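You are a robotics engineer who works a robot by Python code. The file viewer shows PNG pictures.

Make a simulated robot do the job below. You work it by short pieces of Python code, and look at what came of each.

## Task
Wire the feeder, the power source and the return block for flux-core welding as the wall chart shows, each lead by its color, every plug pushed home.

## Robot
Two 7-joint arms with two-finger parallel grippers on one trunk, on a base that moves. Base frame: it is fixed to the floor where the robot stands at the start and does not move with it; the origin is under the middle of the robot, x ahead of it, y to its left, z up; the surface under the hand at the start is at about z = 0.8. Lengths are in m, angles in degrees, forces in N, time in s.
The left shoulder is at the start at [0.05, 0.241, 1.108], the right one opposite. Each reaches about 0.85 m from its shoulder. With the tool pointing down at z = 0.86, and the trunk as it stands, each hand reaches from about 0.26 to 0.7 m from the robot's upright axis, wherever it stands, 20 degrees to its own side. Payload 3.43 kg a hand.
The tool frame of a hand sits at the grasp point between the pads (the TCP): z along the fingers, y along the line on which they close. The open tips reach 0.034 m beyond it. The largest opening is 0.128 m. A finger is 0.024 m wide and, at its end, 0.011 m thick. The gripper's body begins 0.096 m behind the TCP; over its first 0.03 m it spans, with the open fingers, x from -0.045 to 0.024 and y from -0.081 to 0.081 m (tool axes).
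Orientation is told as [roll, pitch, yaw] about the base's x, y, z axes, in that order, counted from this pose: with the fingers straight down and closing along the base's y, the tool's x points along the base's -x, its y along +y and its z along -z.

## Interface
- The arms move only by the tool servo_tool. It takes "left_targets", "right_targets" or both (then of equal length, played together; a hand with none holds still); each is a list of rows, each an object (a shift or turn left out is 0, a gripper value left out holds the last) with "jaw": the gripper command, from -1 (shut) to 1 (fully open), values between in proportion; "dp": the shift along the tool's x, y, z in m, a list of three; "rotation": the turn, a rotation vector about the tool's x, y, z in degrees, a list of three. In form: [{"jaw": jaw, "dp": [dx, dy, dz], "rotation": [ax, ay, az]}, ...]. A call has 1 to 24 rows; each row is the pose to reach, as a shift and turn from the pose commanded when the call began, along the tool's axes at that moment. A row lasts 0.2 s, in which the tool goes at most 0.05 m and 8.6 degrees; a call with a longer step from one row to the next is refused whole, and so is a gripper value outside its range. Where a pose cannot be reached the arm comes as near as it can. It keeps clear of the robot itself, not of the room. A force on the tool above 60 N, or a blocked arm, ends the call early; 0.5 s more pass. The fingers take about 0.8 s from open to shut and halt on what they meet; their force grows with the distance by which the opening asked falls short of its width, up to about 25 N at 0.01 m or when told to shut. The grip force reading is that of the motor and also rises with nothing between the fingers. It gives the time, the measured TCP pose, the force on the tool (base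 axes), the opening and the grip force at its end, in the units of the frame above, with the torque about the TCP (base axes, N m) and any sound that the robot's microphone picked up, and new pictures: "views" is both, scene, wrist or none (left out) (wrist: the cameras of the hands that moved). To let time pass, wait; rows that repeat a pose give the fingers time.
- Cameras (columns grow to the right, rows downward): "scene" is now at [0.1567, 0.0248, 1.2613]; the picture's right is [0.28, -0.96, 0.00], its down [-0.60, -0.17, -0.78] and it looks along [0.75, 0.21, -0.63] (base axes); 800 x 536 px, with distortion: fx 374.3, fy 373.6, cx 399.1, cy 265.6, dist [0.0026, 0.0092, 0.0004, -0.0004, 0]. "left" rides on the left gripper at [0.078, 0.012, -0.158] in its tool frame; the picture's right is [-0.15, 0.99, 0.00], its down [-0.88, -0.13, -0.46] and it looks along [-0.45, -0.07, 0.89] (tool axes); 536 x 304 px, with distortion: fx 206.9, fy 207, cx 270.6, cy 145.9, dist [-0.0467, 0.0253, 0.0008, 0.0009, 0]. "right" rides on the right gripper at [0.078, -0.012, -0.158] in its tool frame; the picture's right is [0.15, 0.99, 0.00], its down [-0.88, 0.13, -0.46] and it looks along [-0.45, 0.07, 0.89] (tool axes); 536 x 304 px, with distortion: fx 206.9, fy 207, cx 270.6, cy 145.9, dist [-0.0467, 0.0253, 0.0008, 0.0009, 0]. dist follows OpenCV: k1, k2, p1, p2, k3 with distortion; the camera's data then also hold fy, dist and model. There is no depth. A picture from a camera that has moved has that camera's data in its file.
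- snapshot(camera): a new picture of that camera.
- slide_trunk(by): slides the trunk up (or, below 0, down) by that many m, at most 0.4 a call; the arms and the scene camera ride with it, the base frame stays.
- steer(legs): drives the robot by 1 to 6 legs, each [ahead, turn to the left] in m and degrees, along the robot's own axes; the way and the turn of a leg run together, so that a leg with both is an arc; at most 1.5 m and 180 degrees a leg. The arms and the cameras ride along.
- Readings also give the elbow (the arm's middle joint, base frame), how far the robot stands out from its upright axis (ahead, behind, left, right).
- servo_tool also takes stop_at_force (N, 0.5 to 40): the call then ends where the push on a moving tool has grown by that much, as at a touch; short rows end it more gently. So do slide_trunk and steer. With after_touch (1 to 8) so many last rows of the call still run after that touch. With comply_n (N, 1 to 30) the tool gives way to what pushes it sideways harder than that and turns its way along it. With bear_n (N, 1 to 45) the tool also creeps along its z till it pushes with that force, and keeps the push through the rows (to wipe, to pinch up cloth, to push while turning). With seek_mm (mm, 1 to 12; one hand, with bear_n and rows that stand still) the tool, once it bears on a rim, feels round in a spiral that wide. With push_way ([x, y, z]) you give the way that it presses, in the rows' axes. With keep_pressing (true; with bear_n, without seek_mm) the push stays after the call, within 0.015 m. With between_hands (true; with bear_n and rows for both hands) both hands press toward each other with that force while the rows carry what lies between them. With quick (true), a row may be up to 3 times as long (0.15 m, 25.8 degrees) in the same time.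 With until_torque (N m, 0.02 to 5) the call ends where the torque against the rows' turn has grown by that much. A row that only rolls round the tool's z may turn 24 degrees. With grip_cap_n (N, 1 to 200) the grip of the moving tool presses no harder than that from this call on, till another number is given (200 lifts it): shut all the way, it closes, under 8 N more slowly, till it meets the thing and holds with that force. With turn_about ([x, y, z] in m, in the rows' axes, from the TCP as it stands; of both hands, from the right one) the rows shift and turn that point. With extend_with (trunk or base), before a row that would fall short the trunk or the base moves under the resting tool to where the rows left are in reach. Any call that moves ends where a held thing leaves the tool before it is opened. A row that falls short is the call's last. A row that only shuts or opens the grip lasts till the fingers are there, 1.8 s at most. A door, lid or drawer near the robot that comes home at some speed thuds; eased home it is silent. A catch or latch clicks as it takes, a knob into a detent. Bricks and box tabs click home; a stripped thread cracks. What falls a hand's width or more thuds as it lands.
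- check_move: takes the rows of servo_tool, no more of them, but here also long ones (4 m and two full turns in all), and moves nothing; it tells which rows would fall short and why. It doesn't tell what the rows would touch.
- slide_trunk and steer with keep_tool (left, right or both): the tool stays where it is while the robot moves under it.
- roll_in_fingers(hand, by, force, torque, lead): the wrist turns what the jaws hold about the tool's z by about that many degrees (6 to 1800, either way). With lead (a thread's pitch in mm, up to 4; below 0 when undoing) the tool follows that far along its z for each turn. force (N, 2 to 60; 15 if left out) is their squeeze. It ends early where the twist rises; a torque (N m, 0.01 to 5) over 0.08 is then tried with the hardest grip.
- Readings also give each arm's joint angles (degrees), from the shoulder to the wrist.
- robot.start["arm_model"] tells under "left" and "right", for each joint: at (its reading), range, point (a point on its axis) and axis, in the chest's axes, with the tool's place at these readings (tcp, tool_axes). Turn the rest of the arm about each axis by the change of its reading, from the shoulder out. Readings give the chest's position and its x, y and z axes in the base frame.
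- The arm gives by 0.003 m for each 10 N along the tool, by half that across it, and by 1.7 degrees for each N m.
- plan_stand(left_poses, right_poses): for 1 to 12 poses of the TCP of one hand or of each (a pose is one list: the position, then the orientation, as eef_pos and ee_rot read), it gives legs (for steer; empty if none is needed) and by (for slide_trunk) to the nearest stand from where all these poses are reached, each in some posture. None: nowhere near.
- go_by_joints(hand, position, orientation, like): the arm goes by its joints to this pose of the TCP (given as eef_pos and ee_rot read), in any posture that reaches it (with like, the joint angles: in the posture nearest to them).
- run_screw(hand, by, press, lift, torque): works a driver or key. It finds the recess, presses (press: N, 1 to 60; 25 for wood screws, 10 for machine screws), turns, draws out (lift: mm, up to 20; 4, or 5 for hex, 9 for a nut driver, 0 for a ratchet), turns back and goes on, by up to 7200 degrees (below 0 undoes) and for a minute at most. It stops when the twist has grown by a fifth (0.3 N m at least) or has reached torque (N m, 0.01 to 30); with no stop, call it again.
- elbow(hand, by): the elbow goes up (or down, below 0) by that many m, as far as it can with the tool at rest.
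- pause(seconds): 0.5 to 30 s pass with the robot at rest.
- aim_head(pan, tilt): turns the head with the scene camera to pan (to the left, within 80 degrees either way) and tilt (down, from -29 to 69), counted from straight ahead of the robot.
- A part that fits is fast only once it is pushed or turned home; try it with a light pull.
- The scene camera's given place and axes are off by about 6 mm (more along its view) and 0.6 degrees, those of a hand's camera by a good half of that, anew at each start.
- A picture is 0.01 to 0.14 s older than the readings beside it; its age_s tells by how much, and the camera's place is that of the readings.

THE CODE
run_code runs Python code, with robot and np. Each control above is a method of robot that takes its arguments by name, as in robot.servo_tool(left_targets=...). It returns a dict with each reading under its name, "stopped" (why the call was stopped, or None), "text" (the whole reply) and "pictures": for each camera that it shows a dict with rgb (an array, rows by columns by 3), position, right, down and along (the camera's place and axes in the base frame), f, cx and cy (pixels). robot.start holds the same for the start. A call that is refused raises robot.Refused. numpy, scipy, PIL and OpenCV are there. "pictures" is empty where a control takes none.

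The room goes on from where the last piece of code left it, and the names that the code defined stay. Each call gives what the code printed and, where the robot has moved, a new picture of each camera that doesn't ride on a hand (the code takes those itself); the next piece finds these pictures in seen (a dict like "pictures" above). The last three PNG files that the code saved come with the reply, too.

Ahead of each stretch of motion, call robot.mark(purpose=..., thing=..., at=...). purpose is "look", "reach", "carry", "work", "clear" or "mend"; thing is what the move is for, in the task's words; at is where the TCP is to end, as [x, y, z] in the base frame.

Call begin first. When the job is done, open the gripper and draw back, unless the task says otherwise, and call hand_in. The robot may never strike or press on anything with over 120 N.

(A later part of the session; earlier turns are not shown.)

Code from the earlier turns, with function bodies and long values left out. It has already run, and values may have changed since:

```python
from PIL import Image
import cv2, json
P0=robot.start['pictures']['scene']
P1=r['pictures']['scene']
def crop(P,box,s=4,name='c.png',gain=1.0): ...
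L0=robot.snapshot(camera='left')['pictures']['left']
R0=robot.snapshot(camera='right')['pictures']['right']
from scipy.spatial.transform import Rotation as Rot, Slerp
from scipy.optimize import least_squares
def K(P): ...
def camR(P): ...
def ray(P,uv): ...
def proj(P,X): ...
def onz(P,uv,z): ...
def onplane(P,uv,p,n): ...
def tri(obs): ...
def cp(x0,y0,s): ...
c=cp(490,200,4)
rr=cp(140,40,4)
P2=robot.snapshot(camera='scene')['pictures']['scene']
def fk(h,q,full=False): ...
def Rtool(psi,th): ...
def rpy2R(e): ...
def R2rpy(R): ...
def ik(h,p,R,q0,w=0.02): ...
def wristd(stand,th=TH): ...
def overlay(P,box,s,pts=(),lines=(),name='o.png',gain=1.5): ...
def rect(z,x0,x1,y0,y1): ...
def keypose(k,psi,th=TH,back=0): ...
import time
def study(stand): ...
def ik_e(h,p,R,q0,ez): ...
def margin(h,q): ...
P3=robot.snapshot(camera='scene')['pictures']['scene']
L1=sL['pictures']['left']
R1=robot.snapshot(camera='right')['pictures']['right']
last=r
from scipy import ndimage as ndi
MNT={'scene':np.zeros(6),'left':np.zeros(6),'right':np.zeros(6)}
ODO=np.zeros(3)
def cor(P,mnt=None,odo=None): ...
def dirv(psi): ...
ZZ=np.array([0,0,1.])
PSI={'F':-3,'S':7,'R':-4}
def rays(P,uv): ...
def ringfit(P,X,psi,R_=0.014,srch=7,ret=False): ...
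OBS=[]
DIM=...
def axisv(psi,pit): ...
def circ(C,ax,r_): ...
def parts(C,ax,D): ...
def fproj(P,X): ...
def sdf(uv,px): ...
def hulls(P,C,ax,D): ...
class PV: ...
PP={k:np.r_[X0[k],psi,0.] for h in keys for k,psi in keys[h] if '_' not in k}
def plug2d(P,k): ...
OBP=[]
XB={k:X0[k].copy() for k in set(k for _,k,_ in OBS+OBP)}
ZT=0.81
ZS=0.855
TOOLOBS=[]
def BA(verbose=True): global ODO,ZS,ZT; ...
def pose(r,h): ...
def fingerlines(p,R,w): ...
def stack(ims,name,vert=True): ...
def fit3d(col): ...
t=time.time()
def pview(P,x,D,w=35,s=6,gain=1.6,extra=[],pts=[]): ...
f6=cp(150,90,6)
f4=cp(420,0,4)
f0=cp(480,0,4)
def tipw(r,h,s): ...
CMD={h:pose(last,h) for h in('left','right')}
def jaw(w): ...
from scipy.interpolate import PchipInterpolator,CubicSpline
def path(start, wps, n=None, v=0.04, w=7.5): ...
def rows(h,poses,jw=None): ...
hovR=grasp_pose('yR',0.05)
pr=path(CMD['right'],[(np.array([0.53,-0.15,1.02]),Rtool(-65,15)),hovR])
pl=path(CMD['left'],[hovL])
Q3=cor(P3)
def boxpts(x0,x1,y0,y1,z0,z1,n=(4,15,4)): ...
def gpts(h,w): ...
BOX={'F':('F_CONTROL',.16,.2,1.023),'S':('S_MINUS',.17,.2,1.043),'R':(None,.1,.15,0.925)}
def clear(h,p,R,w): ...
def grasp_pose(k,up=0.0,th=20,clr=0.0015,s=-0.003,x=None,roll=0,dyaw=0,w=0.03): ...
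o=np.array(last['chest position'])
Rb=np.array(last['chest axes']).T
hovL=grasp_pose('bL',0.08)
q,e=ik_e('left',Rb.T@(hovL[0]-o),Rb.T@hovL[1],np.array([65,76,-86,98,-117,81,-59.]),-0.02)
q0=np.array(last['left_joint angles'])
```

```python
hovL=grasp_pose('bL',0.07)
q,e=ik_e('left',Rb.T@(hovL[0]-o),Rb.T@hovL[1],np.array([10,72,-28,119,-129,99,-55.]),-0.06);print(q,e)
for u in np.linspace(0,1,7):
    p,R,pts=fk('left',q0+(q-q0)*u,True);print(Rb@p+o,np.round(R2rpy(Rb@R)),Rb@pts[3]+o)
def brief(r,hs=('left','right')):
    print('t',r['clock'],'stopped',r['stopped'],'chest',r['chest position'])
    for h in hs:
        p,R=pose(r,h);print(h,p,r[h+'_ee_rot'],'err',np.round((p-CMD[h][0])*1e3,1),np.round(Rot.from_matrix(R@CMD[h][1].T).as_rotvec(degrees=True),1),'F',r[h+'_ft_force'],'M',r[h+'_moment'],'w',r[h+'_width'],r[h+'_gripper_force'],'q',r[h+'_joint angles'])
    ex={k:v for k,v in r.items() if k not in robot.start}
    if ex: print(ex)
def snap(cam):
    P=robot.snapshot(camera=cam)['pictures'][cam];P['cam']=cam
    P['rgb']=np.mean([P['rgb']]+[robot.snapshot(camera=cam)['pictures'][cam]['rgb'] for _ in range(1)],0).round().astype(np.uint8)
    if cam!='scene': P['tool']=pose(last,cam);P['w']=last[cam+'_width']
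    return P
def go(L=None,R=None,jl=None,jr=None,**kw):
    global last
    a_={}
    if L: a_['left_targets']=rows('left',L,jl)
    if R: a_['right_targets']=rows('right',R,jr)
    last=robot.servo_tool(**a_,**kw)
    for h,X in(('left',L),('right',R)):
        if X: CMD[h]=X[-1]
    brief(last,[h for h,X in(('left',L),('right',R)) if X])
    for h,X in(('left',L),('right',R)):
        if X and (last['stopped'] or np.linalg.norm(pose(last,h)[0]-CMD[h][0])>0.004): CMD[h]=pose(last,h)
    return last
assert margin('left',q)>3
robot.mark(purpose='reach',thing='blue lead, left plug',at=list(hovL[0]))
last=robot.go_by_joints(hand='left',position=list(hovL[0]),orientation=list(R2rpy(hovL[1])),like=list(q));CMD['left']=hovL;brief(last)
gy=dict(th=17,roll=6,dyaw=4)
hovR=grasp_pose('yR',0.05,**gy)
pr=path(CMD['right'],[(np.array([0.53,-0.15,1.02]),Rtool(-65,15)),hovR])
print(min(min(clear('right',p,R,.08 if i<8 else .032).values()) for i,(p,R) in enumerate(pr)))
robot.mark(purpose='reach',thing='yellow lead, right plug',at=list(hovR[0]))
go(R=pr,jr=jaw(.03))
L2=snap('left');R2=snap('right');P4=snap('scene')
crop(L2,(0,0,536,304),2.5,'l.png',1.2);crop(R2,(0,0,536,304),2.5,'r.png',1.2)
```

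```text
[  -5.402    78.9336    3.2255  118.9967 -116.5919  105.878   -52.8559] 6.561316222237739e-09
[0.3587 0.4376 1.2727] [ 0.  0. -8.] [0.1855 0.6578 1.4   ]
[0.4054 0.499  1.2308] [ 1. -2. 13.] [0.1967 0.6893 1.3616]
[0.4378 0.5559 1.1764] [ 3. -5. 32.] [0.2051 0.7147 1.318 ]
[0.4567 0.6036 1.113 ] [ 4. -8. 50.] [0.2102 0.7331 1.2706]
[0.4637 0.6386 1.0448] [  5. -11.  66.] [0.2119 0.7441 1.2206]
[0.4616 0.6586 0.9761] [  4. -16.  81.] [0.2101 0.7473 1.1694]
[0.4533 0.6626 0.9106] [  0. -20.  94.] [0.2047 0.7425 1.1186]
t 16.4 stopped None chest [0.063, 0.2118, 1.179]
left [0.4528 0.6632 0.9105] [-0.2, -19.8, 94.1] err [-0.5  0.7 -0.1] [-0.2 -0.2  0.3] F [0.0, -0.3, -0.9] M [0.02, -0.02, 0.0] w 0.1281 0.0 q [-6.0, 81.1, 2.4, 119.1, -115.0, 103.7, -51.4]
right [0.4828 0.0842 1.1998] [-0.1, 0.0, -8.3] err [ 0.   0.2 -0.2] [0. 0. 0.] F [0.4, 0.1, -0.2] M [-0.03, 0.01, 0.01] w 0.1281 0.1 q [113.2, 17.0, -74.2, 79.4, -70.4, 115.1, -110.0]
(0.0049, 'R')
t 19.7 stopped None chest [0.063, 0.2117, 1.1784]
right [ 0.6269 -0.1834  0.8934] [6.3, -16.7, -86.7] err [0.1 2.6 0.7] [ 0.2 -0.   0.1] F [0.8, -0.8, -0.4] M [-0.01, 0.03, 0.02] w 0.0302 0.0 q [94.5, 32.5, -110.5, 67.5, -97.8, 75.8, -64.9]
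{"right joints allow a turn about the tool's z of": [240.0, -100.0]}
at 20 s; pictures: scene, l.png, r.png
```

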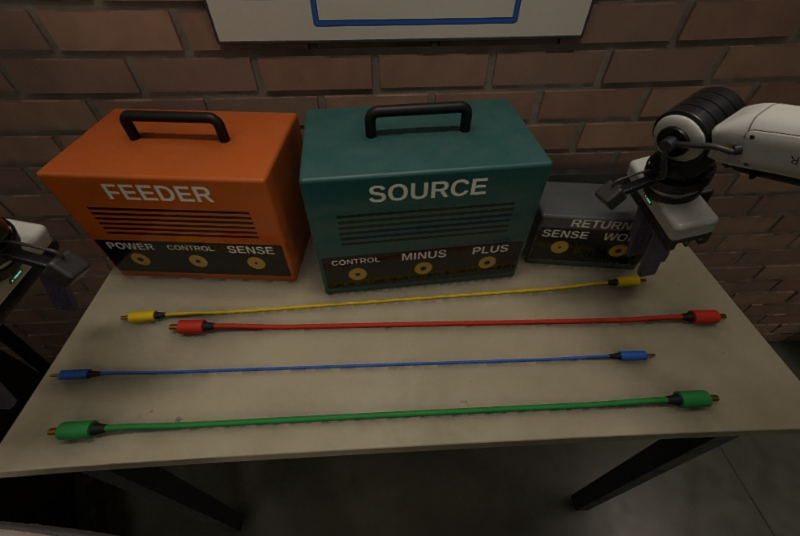

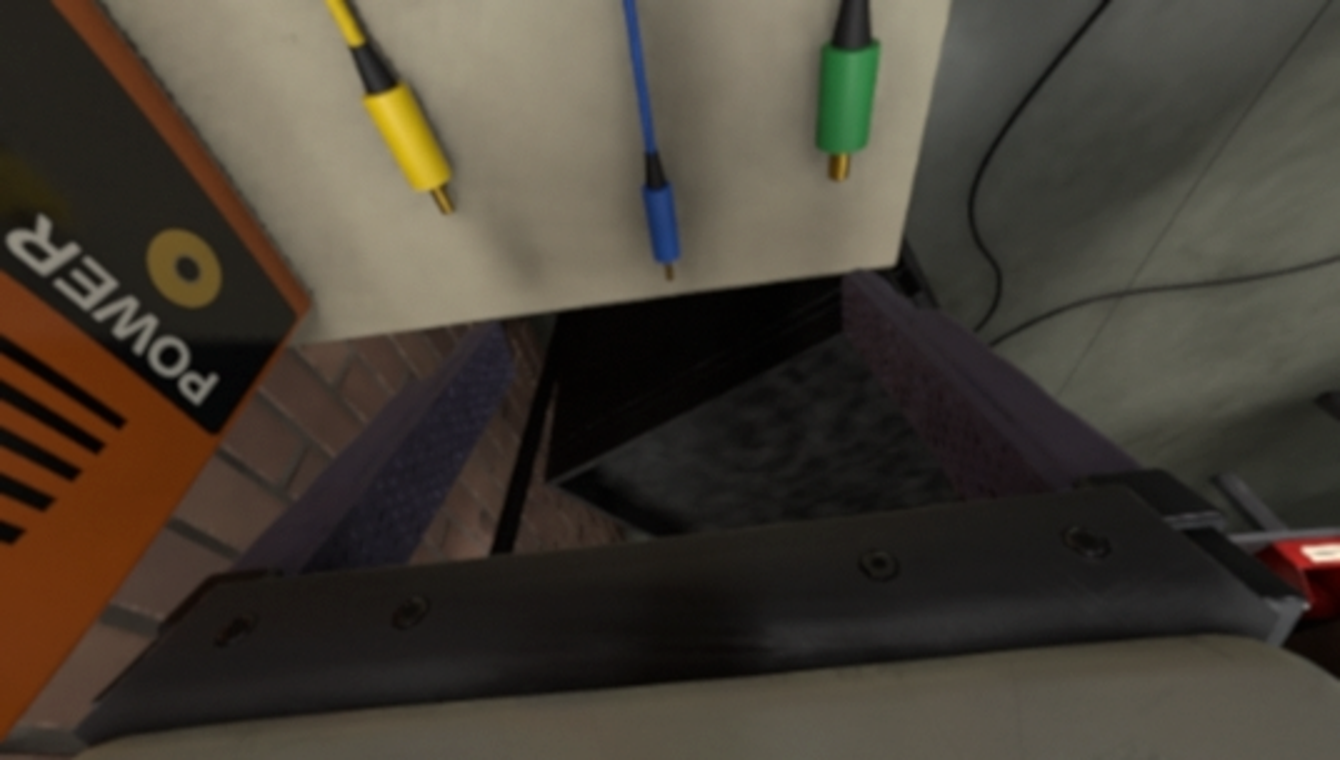

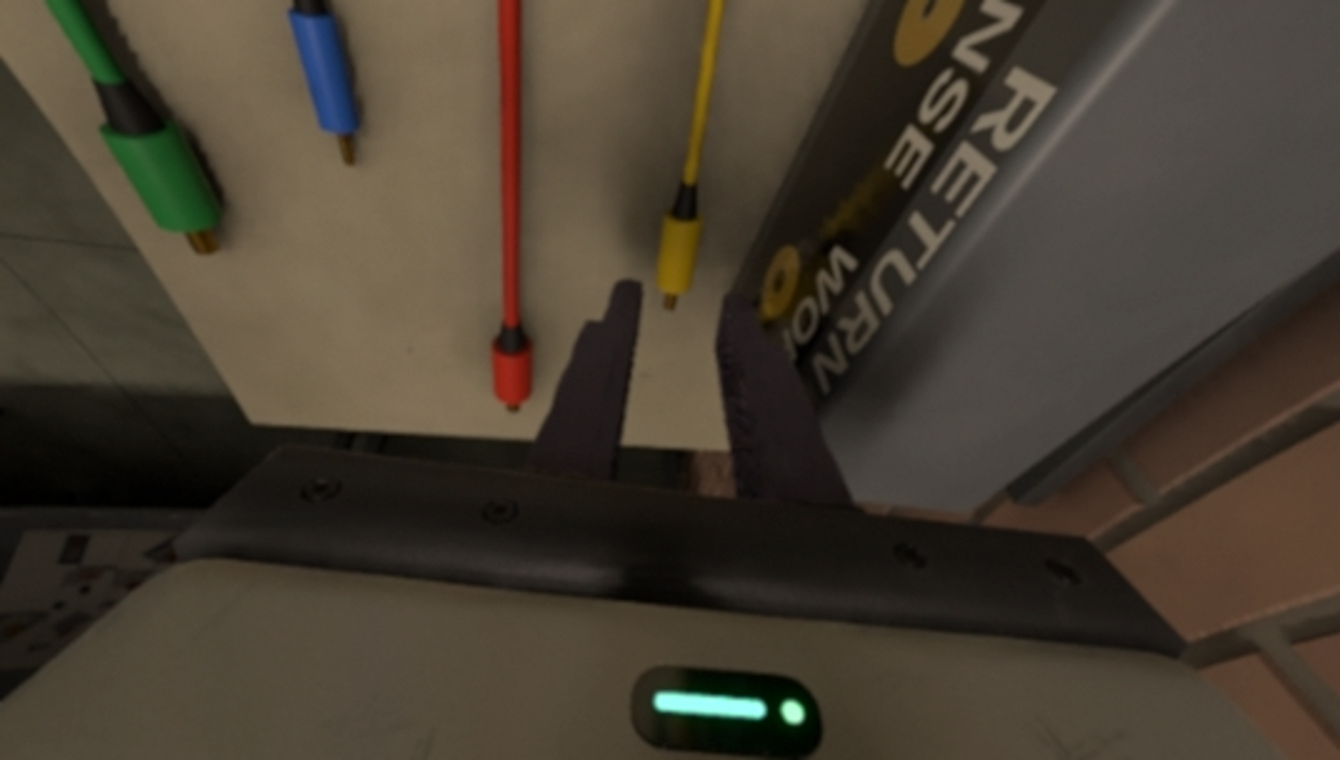

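```python
CM={}
for h,P in(('left',L0),('right',R0)):
    p,R=pose(robot.start,h);CM[h]=(R.T@(P['position']-p),R.T@camR(P))
def toolof(P):
    t_,M=CM[P['cam']];R=camR(P)@M.T;return P['position']-R@t_,R
for P in(L2,R2): p,R=toolof(P);print(p,R2rpy(R),P['tool'][0])
def addplug(P,k,sg=0.3):
    Q=cor(P);u,z,e=plug2d(Q,k);print(P['cam'],k,np.round(u-proj(Q,XB[k]),1),np.round(z,1),round(e,1));OBP.append((P,k,u,sg))
RING=0.0148
def ringfit2(P,X,psi,hole=0.004,mask=None,fix=False):
    # exact-perspective fit of the ring on the face plane; returns centre on that plane
    n=dirv(psi);e1=np.cross(ZZ,n);im=P['rgb'].astype(float);H,W=im.shape[:2];X=X.copy()
    for pad,bl in((.008,2.5),(.004,1.3)):
        uv=fproj(P,circ(X,n,RING+pad));x0,y0=np.maximum(uv.min(0),0).astype(int);x1,y1=np.minimum(uv.max(0)+2,[W,H]).astype(int)
        ys,xs=np.mgrid[y0:y1,x0:x1];px=np.c_[xs.ravel(),ys.ravel()];px=px[sdf(uv,px)<1]
        if mask is not None: px=px[mask[px[:,1],px[:,0]]]
        def pl(px): d=rays(P,px);Y=P['position']+d*(((X-P['position'])@n)/(d@n))[:,None]-X;return np.c_[Y@e1,Y[:,2]]*1e3
        A=pl(px);Ax=pl(px+[1,0])-A;Ay=pl(px+[0,1])-A;v=im[px[:,1],px[:,0]];v=np.minimum((v[:,0]+v[:,1])/2-v[:,2],(v[:,1]-v[:,2])*1.4)
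        def f(x):
            d=A-x[:2];r_=np.linalg.norm(d,axis=1)+1e-9;u=d/r_[:,None];g=np.hypot((u*Ax).sum(1),(u*Ay).sum(1))
            S=lambda R:0.5*(1+np.tanh((R-r_)/g/(bl+.3)))
            m=S(x[2])-S(x[3]);B=np.c_[m,1-m];return np.r_[B@np.linalg.lstsq(B,v,rcond=None)[0]-v,(x[2]-RING*1e3)*(300 if fix else 5),(x[3]-hole*1e3)*(300 if fix else 5)]
        s=least_squares(f,[.01,.01,RING*1e3,hole*1e3],loss='soft_l1',f_scale=4);X=X+e1*s.x[0]*1e-3+ZZ*s.x[1]*1e-3
    return X,s.x[2:],np.std(s.fun)
HOLE={'POWER':.005,'MINUS':.005,'PLUS':.005,'WORK':.005,'CONTROL':.004,'SENSE':.003}
def addring(P,k,sg=0.25,add=True,**kw):
    Q=cor(P);X,x,e=ringfit2(Q,XB[k],PSI[k[0]],HOLE[k[2:]],**kw);u=proj(Q,X);print(P['cam'],k,'d mm',np.round((X-XB[k])*1e3,1),np.round(x,1),round(e,1))
    if add: OBS.append((P,k,u,sg))
    return X
for k in('yL','bL','gL'): addplug(L2,k)
for k in('yR','bR','gR','rR'): addplug(R2,k)
addring(L2,'F_POWER');addring(R2,'R_WORK',0.6)
BA()
for k in PP: PP[k][:3]=XB[k]
def fitplug(k,Ps,x0=None,masks=None,fitD=False,pr=(.3,.3,.3,.3,.3)):
    x0=PP[k] if x0 is None else x0;D0=np.array(DIM[k[0]])
    pvs=[PV(cor(P),x0[:3],axisv(*x0[3:]),D0,mask=None if masks is None else masks[i]) for i,P in enumerate(Ps)]
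    un=lambda z:(x0+z[:5]*[1e-3,1e-3,1e-3,1,1],D0+z[5:]*1e-3 if fitD else D0)
    def f(z):
        x,D=un(z);return np.concatenate([pv.res(x[:3],axisv(*x[3:]),D) for pv in pvs]+[z[:5]*pr,z[5:]*3])
    s=least_squares(f,np.full(12 if fitD else 5,1e-2),max_nfev=25);return un(s.x)
ims=[]
for k,P in[('yL',L2),('bL',L2),('gL',L2),('yR',R2),('bR',R2),('gR',R2),('rR',R2)]:
    x,D=fitplug(k,[P0,P3,P],fitD=True);print(k,x,np.round(D*1e3,1));PP[k]=x;ims.append(pview(cor(P),x,D,54,4,1.2))
stack([stack(ims[:3],None,False),stack(ims[3:],None,False)],'a.png')
```

```text
[0.4553 0.6648 0.9102] [ -0.1299 -19.8723  94.1214] [0.4537 0.6614 0.911 ]
[ 0.6275 -0.1855  0.8957] [  6.2715 -16.9981 -86.6774] [ 0.6269 -0.1834  0.8934]
left yL [-1.1  2.6] [-1.1  2.7  0.2 -1.5] 5.2
left bL [-1.7  1.3] [-2.   1.6  0.5 -1.1] 2.7
left gL [-2.9  3. ] [-3.   3.   1.2 -0.7] 3.7
right yR [2.9 0.7] [3.4 0.9 1.  3.9] 3.4
right bR [4.3 1.4] [4.  1.3 0.6 3. ] 3.9
right gR [5.7 1.2] [5.6 1.1 0.9 2.7] 3.7
right rR [2.1 0.2] [3.1 0.3 3.8 4.3] 3.5
left F_POWER d mm [0.1 2.5 0.2] [14.9  5.3] 1.3
right R_WORK d mm [0.2 2.2 6.6] [15.   2.4] 4.7
F_CONTROL [0.6401 0.5486 0.8509] [0.5 0.5 0.7]
F_POWER [0.6442 0.6487 0.8504] [0.6 0.6 0.8]
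F_SENSE [0.6361 0.4484 0.8513] [0.5 0.5 0.8]
R_SENSE [ 0.6782 -0.078   0.8511] [0.6 0.4 0.8]
R_WORK [ 0.6705 -0.1781  0.8506] [0.6 0.6 0.8]
S_CONTROL [0.6119 0.2739 0.8509] [0.5 0.4 0.7]
S_MINUS [0.6261 0.1648 0.8508] [0.5 0.3 0.7]
S_PLUS [0.6403 0.0557 0.8507] [0.6 0.3 0.7]
bL [0.4542 0.6743 0.807 ] [0.4 0.7 0.9]
bR [ 0.4896 -0.1483  0.8069] [0.4 0.4 0.7]
gL [0.3757 0.622  0.8104] [0.3 0.4 0.7]
gR [ 0.422  -0.2002  0.8109] [0.4 0.4 0.6]
rL [0.5333 0.5342 0.8111] [0.7 0.8 1. ]
rR [ 0.5591 -0.2884  0.8114] [0.4 0.7 0.8]
yL [0.554  0.6224 0.8096] [0.5 0.6 0.9]
yR [ 0.6345 -0.1972  0.8088] [0.5 0.6 0.9]
scene [ 2.   4.1 -6.6] [0.12 0.29 0.32] [0.7 0.5 0.3]
left [ 1.7 -1.5  7.9] [-0.1   0.27  0.06] [0.5 0.5 0.5]
right [-1.9  0.7 -0.7] [-0.29  0.13  0.05] [0.5 0.5 0.5]
odo [ 0.0005 -0.0003  0.0007] zt 0.8005 0.0007 zs 0.8508 rms 0.801674104646566 {'F': -2.3170859207587187, 'S': 7.416319514922416, 'R': -4.367306584832367}
yL [ 0.5549  0.6228  0.8087 96.7898  2.1871] [ 8.5 37.9  3.  14.8 15.7  7.7  3. ]
bL [ 0.4543  0.674   0.8069 92.867   0.9075] [ 6.4 38.9  1.8 14.1 15.3  6.3  2.5]
gL [ 0.3758  0.6217  0.811  93.8184  1.4087] [10.5 37.7  3.9 15.7 15.7  8.8  4.2]
yR [  0.6344  -0.1963   0.8093 -84.7802   0.5412] [ 8.4 38.8  2.9 14.7 15.6  8.4  3.3]
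bR [  0.4897  -0.1478   0.8072 -87.7007  -0.001 ] [ 6.5 38.8  2.2 14.5 15.9  6.5  2.5]
gR [  0.4223  -0.1998   0.8113 -86.7117   0.418 ] [10.7 38.   4.  15.7 16.1  8.9  4.1]
rR [  0.559   -0.2875   0.812  -88.6501   0.5913] [10.2 38.6  3.7 15.5 15.2  9.6  4. ]
at 20 s; pictures: a.png
```

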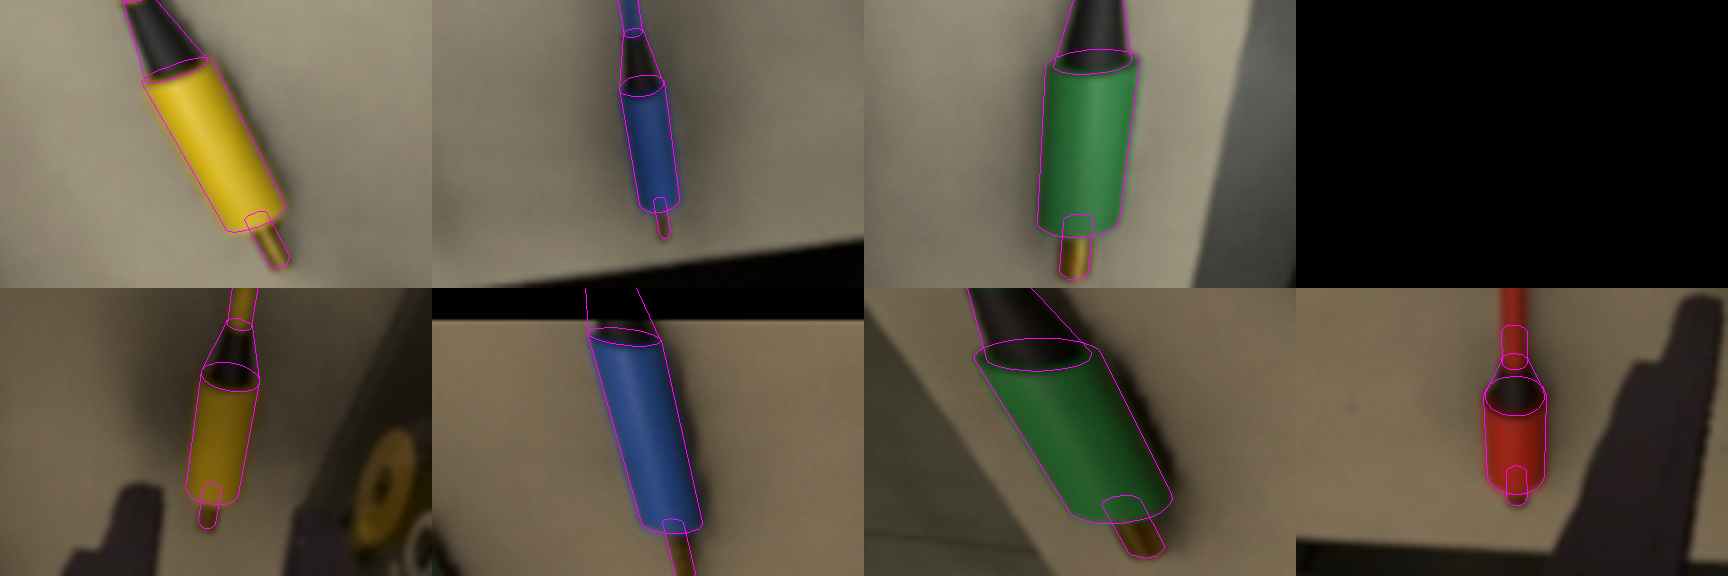

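```python
print(CM)
for h in CM: CM[h]=(np.array([0.078,0.012 if h=='left' else -0.012,-0.158]),CM[h][1])
for P in(L0,L1,L2,R0,R1,R2): p,R=toolof(P);print(P['cam'],p,R2rpy(R))
print(last['text'])
o=np.array(last['chest position']);Rb=np.array(last['chest axes']).T
for h in CM: p,R=fk(h,last[h+'_joint angles']);print(h,'fk',Rb@p+o,R2rpy(Rb@R),'cmd',CMD[h][0],R2rpy(CMD[h][1]))
def resid(Ps):
    for P in Ps: print(P['cam'],[(o[1],np.round(proj(cor(P),XB[o[1]])-o[2],1).tolist()) for o in OBS+OBP if o[0] is P])
resid([P3,L1,R1,L2,R2])
print([np.round(proj(cor(P),X)-uv,1) for P,X,uv,_ in TOOLOBS])
```

```text
{'left': (array([ 0.0785,  0.0133, -0.159 ]), array([[-0.1484, -0.8807, -0.4498],
       [ 0.9889, -0.1317, -0.0684],
       [ 0.001 , -0.4549,  0.8905]])), 'right': (array([ 0.0782, -0.0119, -0.1583]), array([[ 0.1458, -0.8815, -0.4491],
       [ 0.9893,  0.1293,  0.0675],
       [-0.0014, -0.4542,  0.8909]]))}
left [0.2616 0.2654 1.2028] [-0.   0.   0.1]
left [0.3582 0.4389 1.2723] [ 0.0182 -0.07   -8.0811]
left [0.454  0.6639 0.9109] [ -0.1299 -19.8723  94.1214]
right [ 0.4348 -0.0664  1.131 ] [-0.  -0.1  0.1]
right [0.4855 0.0846 1.2011] [-0.005  -0.1924 -8.1803]
right [ 0.6276 -0.1851  0.896 ] [  6.2715 -16.9981 -86.6774]
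clock: 19.7
left_eef_pos: [0.4537, 0.6614, 0.911]
left_ee_rot: [-0.2, -19.8, 94.0]
left_ft_force: [0.7, 0.5, -1.4]
left_moment: [0.01, -0.01, 0.03]
left_width: 0.1281
left_gripper_force: 0.0
left_joint angles: [-5.5, 81.2, 2.1, 119.0, -114.8, 103.8, -51.5]
left_elbow: [0.2048, 0.7449, 1.1319]
right_eef_pos: [0.6269, -0.1834, 0.8934]
right_ee_rot: [6.3, -16.7, -86.7]
right_ft_force: [0.8, -0.8, -0.4]
right_moment: [-0.01, 0.03, 0.02]
right_width: 0.0302
right_gripper_force: 0.0
right_joint angles: [94.5, 32.5, -110.5, 67.5, -97.8, 75.8, -64.9]
right_elbow: [0.3239, -0.2223, 1.1921]
right joints allow a turn about the tool's z of: [240.0, -100.0]
trunk travel left (down, up): [-0.35, 0.051]
robot x, y, heading: [0.0579, 0.2094, -8.1]
stands out: [0.667, 0.28, 0.613, 0.463]
chest position: [0.063, 0.2117, 1.1784]
chest axes: [[0.9898, -0.1427, 0.0001], [0.1427, 0.9898, 0.0], [-0.0001, 0.0, 1.0]]
head pan, tilt: [9.1, 48.0]
left fk [0.4538 0.6615 0.9112] [ -0.1539 -19.7964  94.0617] cmd [0.4533 0.6625 0.9106] [  0.     -20.      93.7783]
right fk [ 0.6271 -0.1848  0.8936] [  6.2825 -16.8384 -86.6227] cmd [ 0.6268 -0.186   0.8927] [  6.272  -16.9041 -86.8364]
scene [('F_POWER', [-0.1, 0.0]), ('F_CONTROL', [-0.1, -0.0]), ('F_SENSE', [0.0, -0.1]), ('S_CONTROL', [0.1, -0.2]), ('S_MINUS', [0.0, -0.2]), ('S_PLUS', [0.1, -0.2]), ('R_SENSE', [-0.0, 0.0]), ('R_WORK', [0.1, -0.1]), ('yL', [0.0, -0.2]), ('rL', [0.2, 0.1]), ('bL', [0.1, -0.1]), ('gL', [0.2, -0.0]), ('yR', [-0.2, 0.1]), ('rR', [-0.5, 0.1]), ('bR', [-0.3, 0.0]), ('gR', [-0.2, 0.0])]
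left [('F_CONTROL', [-0.0, 0.1]), ('F_SENSE', [-0.2, 0.2]), ('S_CONTROL', [-0.0, -0.1]), ('S_MINUS', [0.3, -0.5]), ('gL', [0.0, 0.2]), ('bL', [0.1, 0.0]), ('rL', [0.1, 0.1]), ('gR', [0.2, 0.7]), ('bR', [-0.3, -0.1]), ('rR', [-0.6, -0.3])]
right [('F_CONTROL', [0.4, -0.3]), ('F_SENSE', [0.2, -0.2]), ('S_MINUS', [0.3, -0.8]), ('S_PLUS', [0.1, -0.9]), ('R_SENSE', [0.4, -0.0]), ('gL', [-0.0, -0.4]), ('bL', [-0.0, -0.4]), ('rL', [0.3, -0.5]), ('yL', [0.2, -0.4]), ('gR', [-0.3, -0.3]), ('bR', [0.1, -0.3]), ('rR', [-0.3, 0.3])]
left [('F_POWER', [-0.3, -0.2]), ('yL', [0.4, -0.0]), ('bL', [0.1, 0.2]), ('gL', [-0.1, -0.1])]
right [('R_WORK', [-0.3, -1.4]), ('yR', [-0.1, 0.0]), ('bR', [-0.0, 0.1]), ('gR', [-0.1, -0.0]), ('rR', [0.0, -0.1])]
[array([0.5, 0.5]), array([-1.4,  0.3]), array([ 0. , -0.6]), array([-0.5, -0.1]), array([ 0.2, -0.8]), array([-0.2, -0.1]), array([-0.7, -0.8])]
at 20 s; pictures: none, as the robot has not moved
```

```python
for h,s_ in(('left',1),('right',-1)):
    M=CM['left'][1];M2=np.diag([1,-1,1])@CM['right'][1]@np.diag([-1,1,1])
    if h=='left': Mm=Rot.from_matrix([M,M2]).mean().as_matrix()
    CM[h+'2']=Mm if s_==1 else np.diag([1,-1,1])@Mm@np.diag([-1,1,1])
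for h in('left','right'): CM[h]=(CM[h][0],CM.pop(h+'2'))
def fuse(P,others):
    L_=[toolof(P)]+others;p=np.mean([x[0] for x in L_],0);R=Rot.from_matrix([x[1] for x in L_]).mean().as_matrix()
    t_,M=CM[P['cam']];C=R@M;P['raw']=L_;P['tool']=(p,R);P.update(position=p+R@t_,right=C[:,0],down=C[:,1],along=C[:,2]);P.pop('_R',None);P['d']=np.zeros(6)
fuse(L0,[pose(robot.start,'left')]);fuse(R0,[pose(robot.start,'right')])
fuse(L1,[(np.array([0.358,0.4389,1.2726]),rpy2R([-.1,0,-8.2]))]);fuse(R1,[(np.array([0.4828,0.084,1.2]),rpy2R([-.1,0,-8.3]))])
fuse(L2,[pose(last,'left'),CMD['left']]);fuse(R2,[pose(last,'right'),CMD['right']])
for P in(P0,P1,P2,P3): P['d']=np.zeros(6)
def cor(P,mnt=None,odo=None,d=None):
    m=(mnt or MNT)[P['cam']];od=ODO if odo is None else odo;d=P.get('d',np.zeros(6)) if d is None else d
    R=camR(P);p=P['position']+R@m[:3];R=R@Rot.from_rotvec(m[3:]).as_matrix();Q=dict(P);Q.pop('_R',None)
    Rd=Rot.from_rotvec(d[3:]).as_matrix();c0=P['position'];p=c0+Rd@(p-c0)+d[:3];R=Rd@R
    if 'tool' in P: Q['tool']=(c0+Rd@(P['tool'][0]-c0)+d[:3],Rd@P['tool'][1])
    if P.get('old'):
        Rz=Rot.from_rotvec([0,0,od[2]]).as_matrix();p=Rz@p+[od[0],od[1],0];R=Rz@R
        if 'tool' in P: Q['tool']=(Rz@Q['tool'][0]+[od[0],od[1],0],Rz@Q['tool'][1])
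    Q.update(position=p,right=R[:,0],down=R[:,1],along=R[:,2]);return Q
tp=lambda s:np.array([0,s*.065,.033])
TOOLOBS[:4]=[(L1,tp(-1),f6(313,293),.6),(L1,tp(1),f6(1127,183),.6),(R1,tp(-1),f6(339,161),.6),(R1,tp(1),f6(1112,264),.6)]
from scipy.sparse import lil_matrix
def BA(verbose=True):
    global ODO,ZT,ZS
    ob=[(o[0],o[1],o[2],(o[3] if len(o)>3 else (0.15 if o[0]['cam']=='scene' else 0.35))) for o in OBS]+[(o[0],o[1],o[2],o[3] if len(o)>3 else 0.4) for o in OBP]
    ks=sorted(set(o[1] for o in ob));cams=['scene','left','right']
    Ps=list({id(o[0]):o[0] for o in ob}.values());nP=len(Ps)
    grp=[([ks.index(o[1]) for o in ob if o[0] is P],np.array([o[2] for o in ob if o[0] is P]),np.array([o[3] for o in ob if o[0] is P])) for P in Ps]
    def un(x): return {c_:x[6*i:6*i+6] for i,c_ in enumerate(cams)},x[18:21],x[21],x[22],x[23+6*nP:].reshape(-1,3),x[23:23+6*nP].reshape(-1,6)
    cache={}
    def f(x):
        m,od,zt,zs,X,ds=un(x);o=[]
        for j,(P,(ii,uv,sg),d) in enumerate(zip(Ps,grp,ds)):
            key=(j,m[P['cam']].tobytes(),od.tobytes(),d.tobytes(),X[ii].tobytes())
            if key not in cache:
                Q=cor(P,m,od,d);e=[((fproj(Q,X[ii])-uv)/sg[:,None]).ravel(),d/([.0003]*3+[.0015]*3 if P['cam']=='scene' else [.0008]*3+[.0022]*3)]
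                for P_,Xw,uv_,sg_ in TOOLOBS:
                    if P_ is P: e.append((fproj(Q,Xw if P['cam']=='scene' else Q['tool'][0]+Q['tool'][1]@Xw)-uv_)/(sg_*(1.6 if P['cam']=='scene' else 1)))
                cache[key]=np.concatenate(e)
            o.append(cache[key])
        o.append(m['scene']/[.005,.005,.009,.008,.008,.008])
        for c_ in cams[1:]: o.append(m[c_]/[.003,.003,.005,.005,.005,.005])
        o.append(od/[.002,.002,.003])
        o.append([(X[i,2]-zs)/.0002 if '_' in k else (X[i,2]-zt-DIM[k[0]][0])/.0004 for i,k in enumerate(ks)])
        for tr in (('F_POWER','F_CONTROL','F_SENSE'),('S_CONTROL','S_MINUS','S_PLUS')):
            i,j,k=[ks.index(t_) for t_ in tr];o.append((X[i]+X[k]-2*X[j])/.0003)
        return np.concatenate(o)
    x=np.r_[np.concatenate([MNT[c_] for c_ in cams]),ODO,ZT,ZS,np.concatenate([P.get('d',np.zeros(6)) for P in Ps]),np.concatenate([XB[k] for k in ks])]
    s=least_squares(f,x,loss='soft_l1',f_scale=2,x_scale=1e-3,max_nfev=12)
    m,ODO,ZT,ZS,X,ds=un(s.x);MNT.update(m)
    for P,d in zip(Ps,ds): P['d']=d
    sd=np.sqrt(np.diag(np.linalg.inv(s.jac.T@s.jac)));sm,so,szt,szs,sX,_=un(sd)
    for i,k in enumerate(ks):
        XB[k]=X[i]
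        if verbose: print(k,X[i],np.round(sX[i]*1e3,1))
    for c_ in cams: print(c_,np.round(m[c_][:3]*1e3,1),np.round(np.degrees(m[c_][3:]),2),np.round(sm[c_][:3]*1e3,1))
    for b_,(k0,k1) in {'F':('F_SENSE','F_POWER'),'S':('S_PLUS','S_CONTROL'),'R':('R_WORK','R_SENSE')}.items():
        d=XB[k1]-XB[k0];PSI[b_]=round(float(np.degrees(np.arctan2(-d[0],d[1]))),2)
    print('zt',round(ZT,4),round(szt,4),'zs',round(ZS,4),'rms',round(np.std(s.fun),2),PSI)
DIM.update(b=[.0065,.0385,.002,.015,.0157,.006,.0025],y=[.0085,.0385,.003,.015,.0157,.0075,.0031],r=[.0105,.0385,.004,.015,.0157,.009,.004],g=[.0105,.0385,.004,.015,.0157,.009,.004])
OBS[:]=[o for o in OBS if not(o[0] is R2)]
t=time.time();BA();print(time.time()-t)
for k in PP: PP[k][:3]=XB[k]
for h,P in(('left',L2),('right',R2)): print(h,(cor(P)['tool'][0]-CMD[h][0])*1e3)
gy=dict(th=17,roll=6,dyaw=2,w=.022,clr=.001)
gL_=grasp_pose('bL',clr=.001);gR_=grasp_pose('yR',**gy)
print(gL_[0],gR_[0],clear('right',*gR_,.03))
```

```text
F_CONTROL [0.6408 0.5482 0.8497] [1.  0.8 1.1]
F_POWER [0.6444 0.648  0.8495] [1.1 1.  1.1]
F_SENSE [0.6373 0.4483 0.8498] [0.9 0.7 1.1]
R_SENSE [ 0.6794 -0.0788  0.8497] [1.  0.8 1.1]
R_WORK [ 0.6714 -0.1788  0.8495] [1.  0.9 1.1]
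S_CONTROL [0.6128 0.2734 0.8497] [0.8 0.6 1.1]
S_MINUS [0.627  0.1642 0.8496] [0.8 0.6 1.1]
S_PLUS [0.6412 0.055  0.8496] [0.9 0.6 1.1]
bL [0.4542 0.6735 0.8064] [0.9 1.  1.1]
bR [ 0.4903 -0.1491  0.8064] [0.8 0.8 1.1]
gL [0.3758 0.6211 0.8102] [0.8 0.8 1. ]
gR [ 0.4228 -0.201   0.8104] [0.9 0.9 1. ]
rL [0.5338 0.5335 0.8103] [0.9 0.9 1.1]
rR [ 0.5597 -0.2892  0.8105] [1.  1.1 1.1]
yL [0.5543 0.6217 0.8085] [1.  0.9 1.1]
yR [ 0.6349 -0.1977  0.8083] [1.  1.  1.1]
scene [ 3.3  3.3 -5.7] [0.03 0.22 0.29] [1.  1.1 0.7]
left [ 1.7 -1.1  9.1] [-0.09  0.21  0.  ] [0.7 0.7 0.8]
right [-0.9  3.6  0.2] [-0.14  0.02  0.02] [0.6 0.7 0.8]
zt 0.7999 0.001 zs 0.8496 rms 0.48 {'F': -2.05, 'S': 7.42, 'R': -4.57}
0.7548291683197021
left [ 0.3858 -0.4474  0.1486]
right [0.4028 1.602  0.9368]
[0.4547 0.6635 0.8369] [ 0.6305 -0.1885  0.8386] {'body': (0.0043, 'R'), 'wrist': (0.0551, 'R'), 'cam': (0.0463, 'S'), 'fing': (0.006, 'R')}
at 20 s; pictures: none, as the robot has not moved
```

```python
BOX['R']=(None,.1,.15,0.922)
def ease(start,end,n):
    sl=Slerp([0,1],Rot.from_matrix([start[1],end[1]]));u=np.linspace(0,1,n+1)[1:];u=u*u*(3-2*u)
    return [(start[0]+(end[0]-start[0])*t,sl(t).as_matrix()) for t in u]
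robot.mark(purpose='reach',thing='blue lead left plug and yellow lead right plug',at=list(gL_[0]))
go(L=ease(CMD['left'],gL_,7),R=ease(CMD['right'],gR_,7),jl=jaw(.028))
L3=snap('left');R3=snap('right')
stack([crop(P,(170,60,370,200),4,None,1.4) for P in(L3,R3)],'a.png',False)
```

```text
t 21.5 stopped None chest [0.0632, 0.2118, 1.1784]
left [0.4562 0.6646 0.8375] [-0.1, -19.8, 92.9] err [1.5 1.1 0.6] [-0.2 -0.1 -0. ] F [0.6, 0.4, 0.0] M [0.02, 0.0, 0.01] w 0.0284 0.0 q [-3.6, 74.7, -9.3, 114.6, -125.1, 97.1, -52.9]
right [ 0.6328 -0.1878  0.8394] [6.5, -16.8, -84.6] err [2.3 0.7 0.8] [ 0.1 -0.2  0.1] F [-0.5, 0.4, -1.2] M [0.02, -0.04, 0.01] w 0.0302 0.1 q [88.5, 30.5, -111.3, 62.7, -100.0, 69.5, -66.9]
{"left joints allow a turn about the tool's z of": [120.0, -240.0], "right joints allow a turn about the tool's z of": [240.0, -100.0]}
at 22 s; pictures: scene, a.png
```

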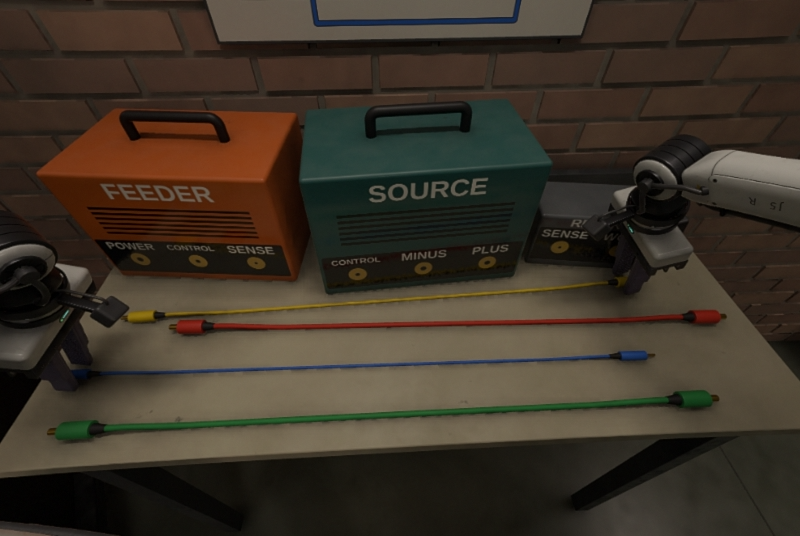

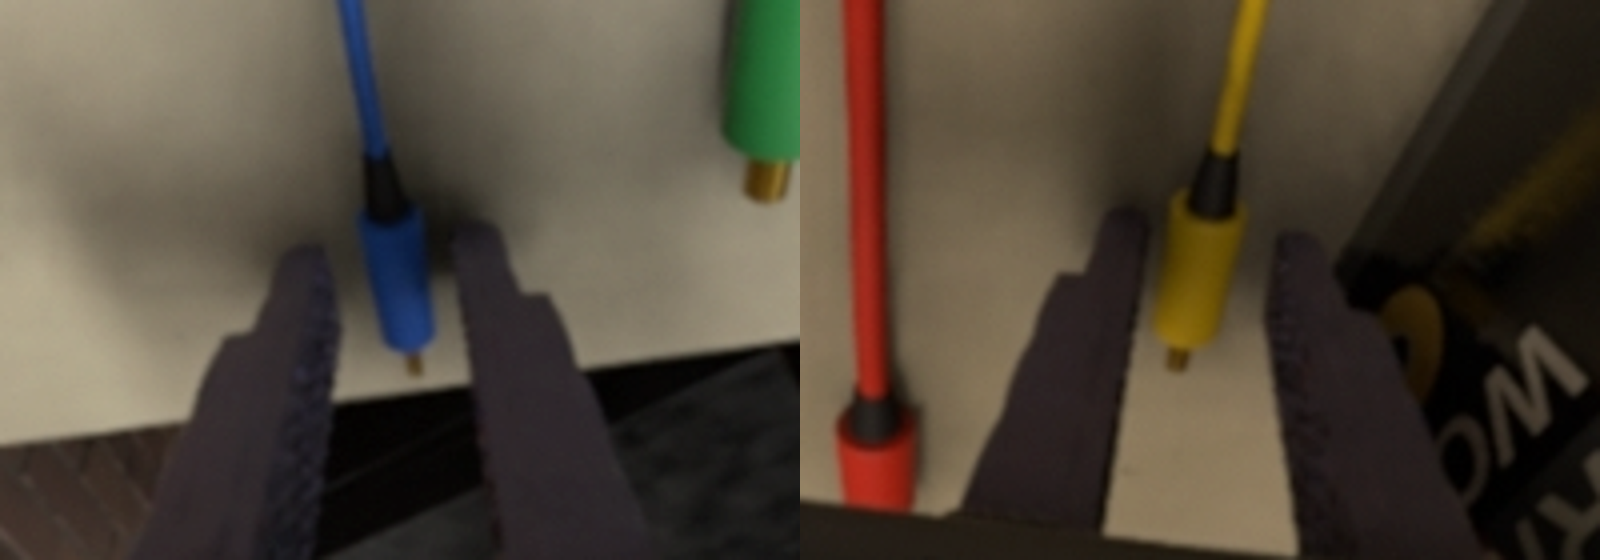

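```python
def hsnap(h):
    P=snap(h);fuse(P,[pose(last,h),CMD[h]]);print(h,'cam-cmd',np.round((P['raw'][0][0]-CMD[h][0])*1e3,1),'read-cmd',np.round((P['raw'][1][0]-CMD[h][0])*1e3,1));return P
L3=hsnap('left');R3=hsnap('right')
def fmask(P,grow=2):
    Q=cor(P);p,R=Q['tool'];w=P['w'];m=np.zeros(P['rgb'].shape[:2],np.uint8)
    for s in(-1,1):
        for X in(boxpts(-.012,.012,s*w/2,s*(w/2+.012),-.015,.034,(2,2,2)),boxpts(-.014,.014,s*w/2,s*(w/2+.018),-.096,-.01,(2,2,2))):
            cv2.fillConvexPoly(m,cv2.convexHull(np.round(fproj(Q,p+X@R.T)*16).astype(np.int32)),1,shift=4)
    cv2.fillConvexPoly(m,cv2.convexHull(np.round(fproj(Q,p+boxpts(-.045,.024,-.068,.068,-.12,-.096,(2,2,2))@R.T)*16).astype(np.int32)),1,shift=4)
    return ~(ndi.binary_dilation(m>0,iterations=grow) if grow else m>0)
def intool(P,x): p,R=cor(P)['tool'];return R.T@(x[:3]-p),R.T@axisv(*x[3:])
for k,P in(('bL',L3),('yR',R3)):
    x,D=fitplug(k,[P],masks=[fmask(P)],pr=(.3,.3,100,.3,100));print(k,x,(x[:3]-XB[k])*1e3,intool(P,x));OBP.append((P,k,proj(cor(P),x[:3]),.25))
addplug(L3,'yL');addplug(L3,'gL');addring(L3,'F_POWER');addplug(R3,'gR')
BA()
for k in PP: PP[k][:3]=XB[k]
for h,k,P in(('left','bL',L3),('right','yR',R3)): PP[k][4]=0;print(h,(cor(P)['tool'][0]-CMD[h][0])*1e3,intool(P,PP[k]))
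stack([overlay(cor(P),(0,0,536,230),3,lines=fingerlines(*cor(P)['tool'],P['w']),name=None,gain=1.3) for P in(L3,R3)],'a.png')
```

```text
left cam-cmd [2.2 2.4 0.1] read-cmd [1.5 1.1 0.6]
right cam-cmd [ 2.   1.  -0.4] read-cmd [2.3 0.7 0.8]
bL [ 0.4538  0.6752  0.8065 92.7687  1.009 ] [-0.4306  1.7215  0.0643] (array([0.0005, 0.0016, 0.0324]), array([-0.9462, -0.0031,  0.3236]))
yR [  0.634   -0.1989   0.8083 -84.7042   0.5868] [-0.9153 -1.1584 -0.0026] (array([-0.0018, -0.0026,  0.0322]), array([-0.9598, -0.0326,  0.2787]))
left yL [0.3 1.9] [0.3 1.5 1.2 0.2] 6.0
left gL [0.7 1.8] [ 0.5  1.4  0.4 -0.8] 4.3
left F_POWER d mm [0.1 1.5 0.7] [15.2  5.6] 2.0
right gR [ 2.5 -0.3] [ 1.6 -0.3 -6.4 -5. ] 3.6
F_CONTROL [0.6408 0.5484 0.8497] [0.8 0.7 1. ]
F_POWER [0.6445 0.6482 0.8496] [0.9 0.8 1. ]
F_SENSE [0.6372 0.4485 0.8498] [0.8 0.6 1. ]
R_SENSE [ 0.6794 -0.079   0.8497] [0.9 0.7 1. ]
R_WORK [ 0.6713 -0.1792  0.8496] [0.9 0.8 1. ]
S_CONTROL [0.6127 0.2735 0.8497] [0.7 0.5 1. ]
S_MINUS [0.6269 0.1642 0.8497] [0.7 0.5 1. ]
S_PLUS [0.6411 0.0549 0.8497] [0.8 0.6 1. ]
bL [0.454  0.6736 0.8066] [0.7 0.8 1. ]
bR [ 0.49   -0.1493  0.8064] [0.7 0.7 0.9]
gL [0.3756 0.6213 0.8104] [0.7 0.7 0.9]
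gR [ 0.4224 -0.2012  0.8104] [0.8 0.7 0.9]
rL [0.5336 0.5336 0.8104] [0.8 0.8 1. ]
rR [ 0.5594 -0.2895  0.8106] [0.8 1.  1. ]
yL [0.5543 0.6218 0.8086] [0.8 0.7 1. ]
yR [ 0.6345 -0.1981  0.8086] [0.8 0.9 1. ]
scene [ 3.   3.4 -6.2] [0.04 0.25 0.29] [1.  1.1 0.7]
left [ 1.8 -1.4  8.9] [-0.14  0.19  0.02] [0.7 0.6 0.7]
right [-0.7  3.8 -0.4] [-0.12 -0.02 -0.03] [0.6 0.7 0.8]
zt 0.8 0.0009 zs 0.8497 rms 0.5 {'F': -2.08, 'S': 7.41, 'R': -4.58}
left [ 1.4964  0.5281 -0.5531] (array([0.0011, 0.0017, 0.0313]), array([-0.9405, -0.0003,  0.3397]))
right [1.7046 1.4667 0.7703] (array([-0.0018, -0.0024,  0.0327]), array([-0.957 , -0.0371,  0.2878]))
at 22 s; pictures: a.png
```

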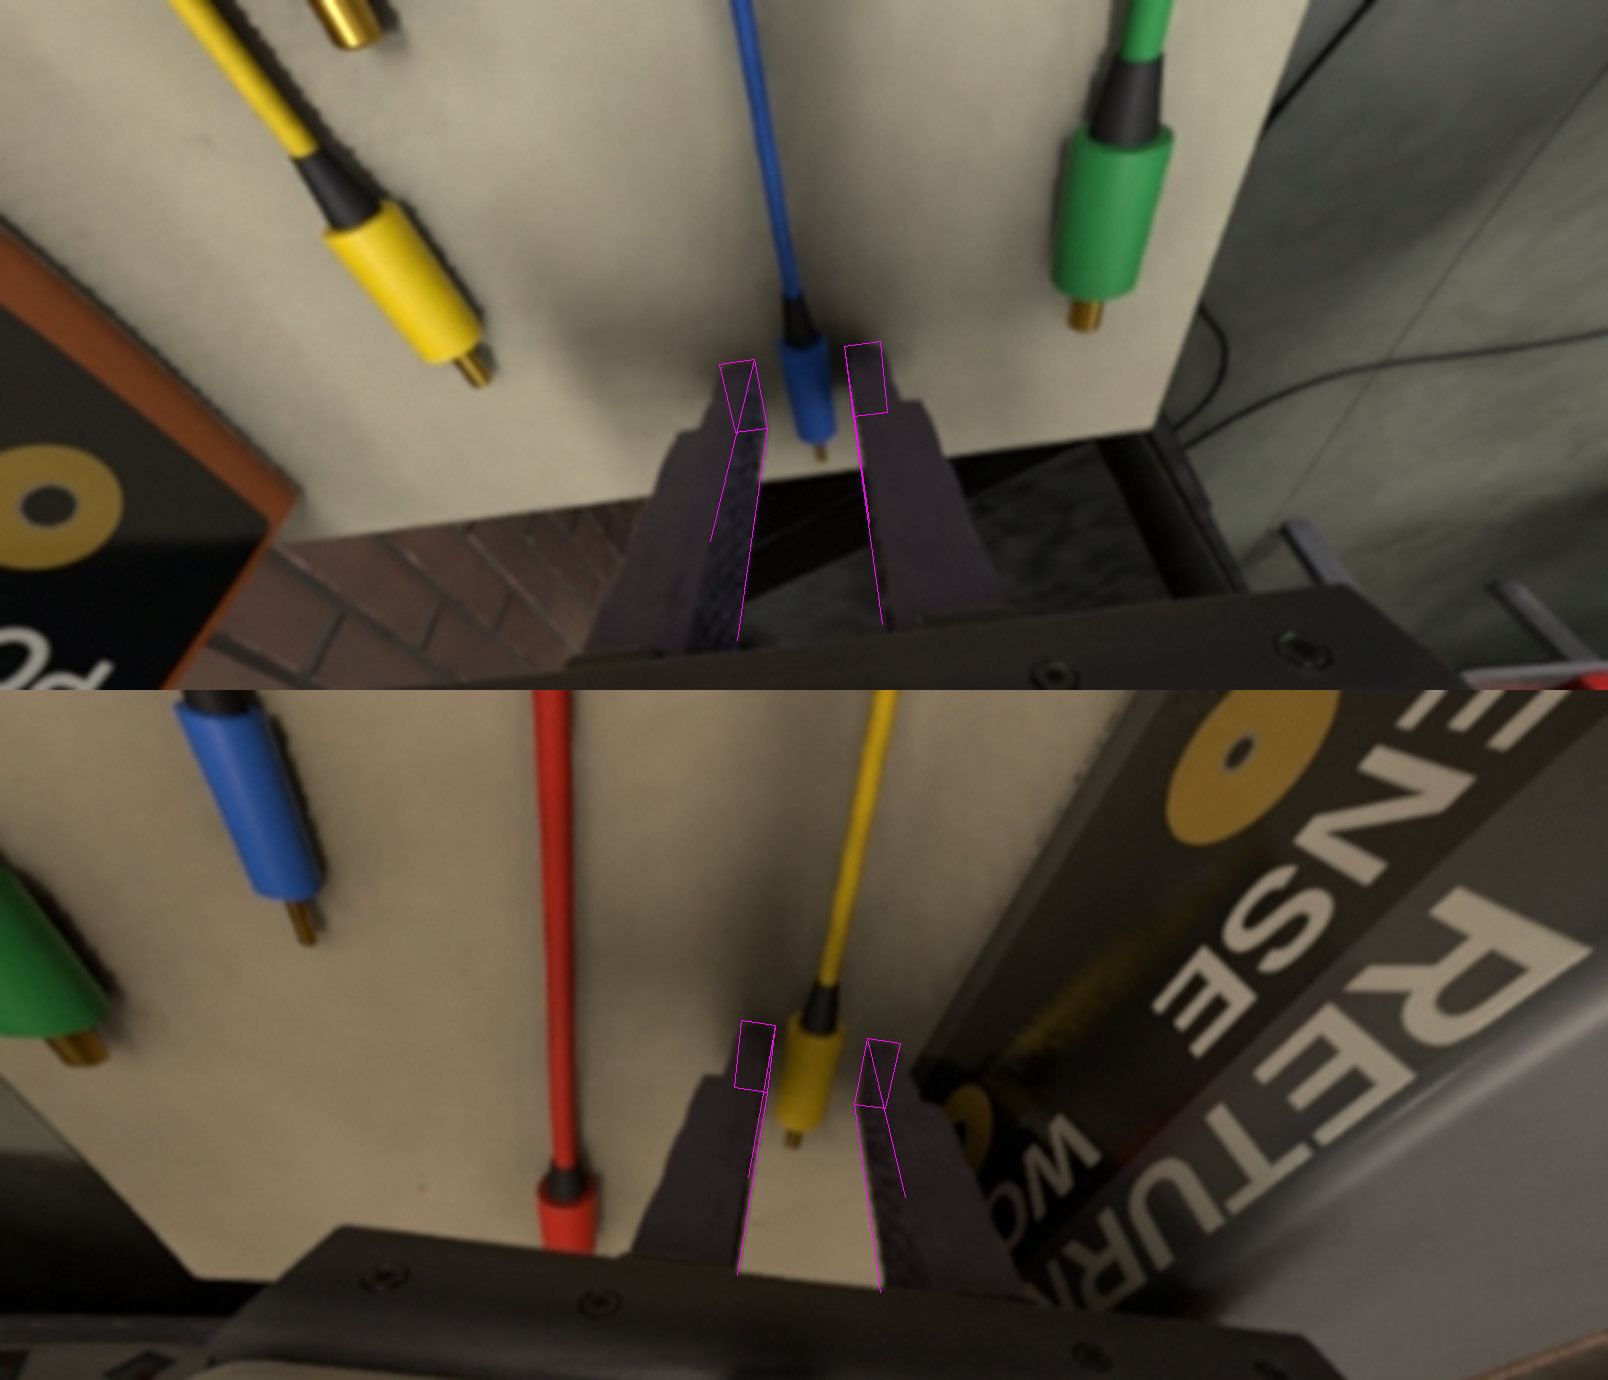

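```python
def sh(h,d): return (CMD[h][0]+np.array(d),CMD[h][1])
tl=sh('left',[-.0015,0,-.0003]);tr=sh('right',[-.002,0,-.0012])
go(L=[tl]*3,R=[tr]*3,jl=-1,jr=-1)
L4=hsnap('left');R4=hsnap('right')
HELD={}
for h,k,P,Pp in(('left','bL',L4,L3),('right','yR',R4,R3)):
    p,R=cor(P)['tool'];c_,a_=intool(Pp,PP[k]);c_[1]=0;a_[1]=0;aw=R@a_
    x0=np.r_[p+R@c_+ZZ*(.0003 if h=='left' else .0012),np.degrees(np.arctan2(aw[1],aw[0])),0]
    x,D=fitplug(k,[P],x0=x0,masks=[fmask(P,0)],pr=(.3,.3,100,.3,3));print(k,x,x-x0,intool(P,x));HELD[h]=(k,)+intool(P,x0)
stack([crop(P,(220,80,320,170),8,None,1.6) for P in(L4,R4)],'a.png',False)
```

```text
t 22.7 stopped None chest [0.0629, 0.2118, 1.1784]
left [0.4533 0.6635 0.8374] [-0.1, -19.8, 92.9] err [ 0.1 -0.   0.8] [-0.2 -0.1 -0. ] F [-0.1, -0.5, -0.4] M [-0.03, -0.02, 0.02] w 0.0128 25.1 q [-4.6, 75.2, -8.7, 115.0, -124.8, 96.7, -52.5]
right [ 0.631  -0.1877  0.8376] [6.6, -16.8, -84.7] err [2.5 0.8 0.2] [ 0.1 -0.3  0. ] F [0.5, -0.4, 2.0] M [0.05, -0.02, -0.02] w 0.0167 25.0 q [88.5, 30.8, -111.4, 63.4, -100.1, 69.4, -66.5]
{'left_mean force': [0.07, 0.01, 0.16], 'right_mean force': [0.55, 0.12, 0.86], "left joints allow a turn about the tool's z of": [120.0, -240.0], "right joints allow a turn about the tool's z of": [240.0, -100.0]}
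left cam-cmd [-0.1  2.   0.1] read-cmd [ 0.1 -0.   0.8]
right cam-cmd [2.8 0.8 1.8] read-cmd [2.5 0.8 0.2]
bL [ 0.4523  0.6731  0.8074 93.1891  1.9732] [-0.0004 -0.0007 -0.      0.2535  1.9732] (array([0.0016, 0.0005, 0.0308]), array([-0.9514,  0.0044,  0.3078]))
yR [  0.6347  -0.1989   0.8087 -83.3977   2.1883] [-0.0002 -0.0001 -0.     -0.58    2.1883] (array([-0.0023, -0.0001,  0.0316]), array([-0.9671, -0.0064,  0.2543]))
at 23 s; pictures: scene, a.png
```

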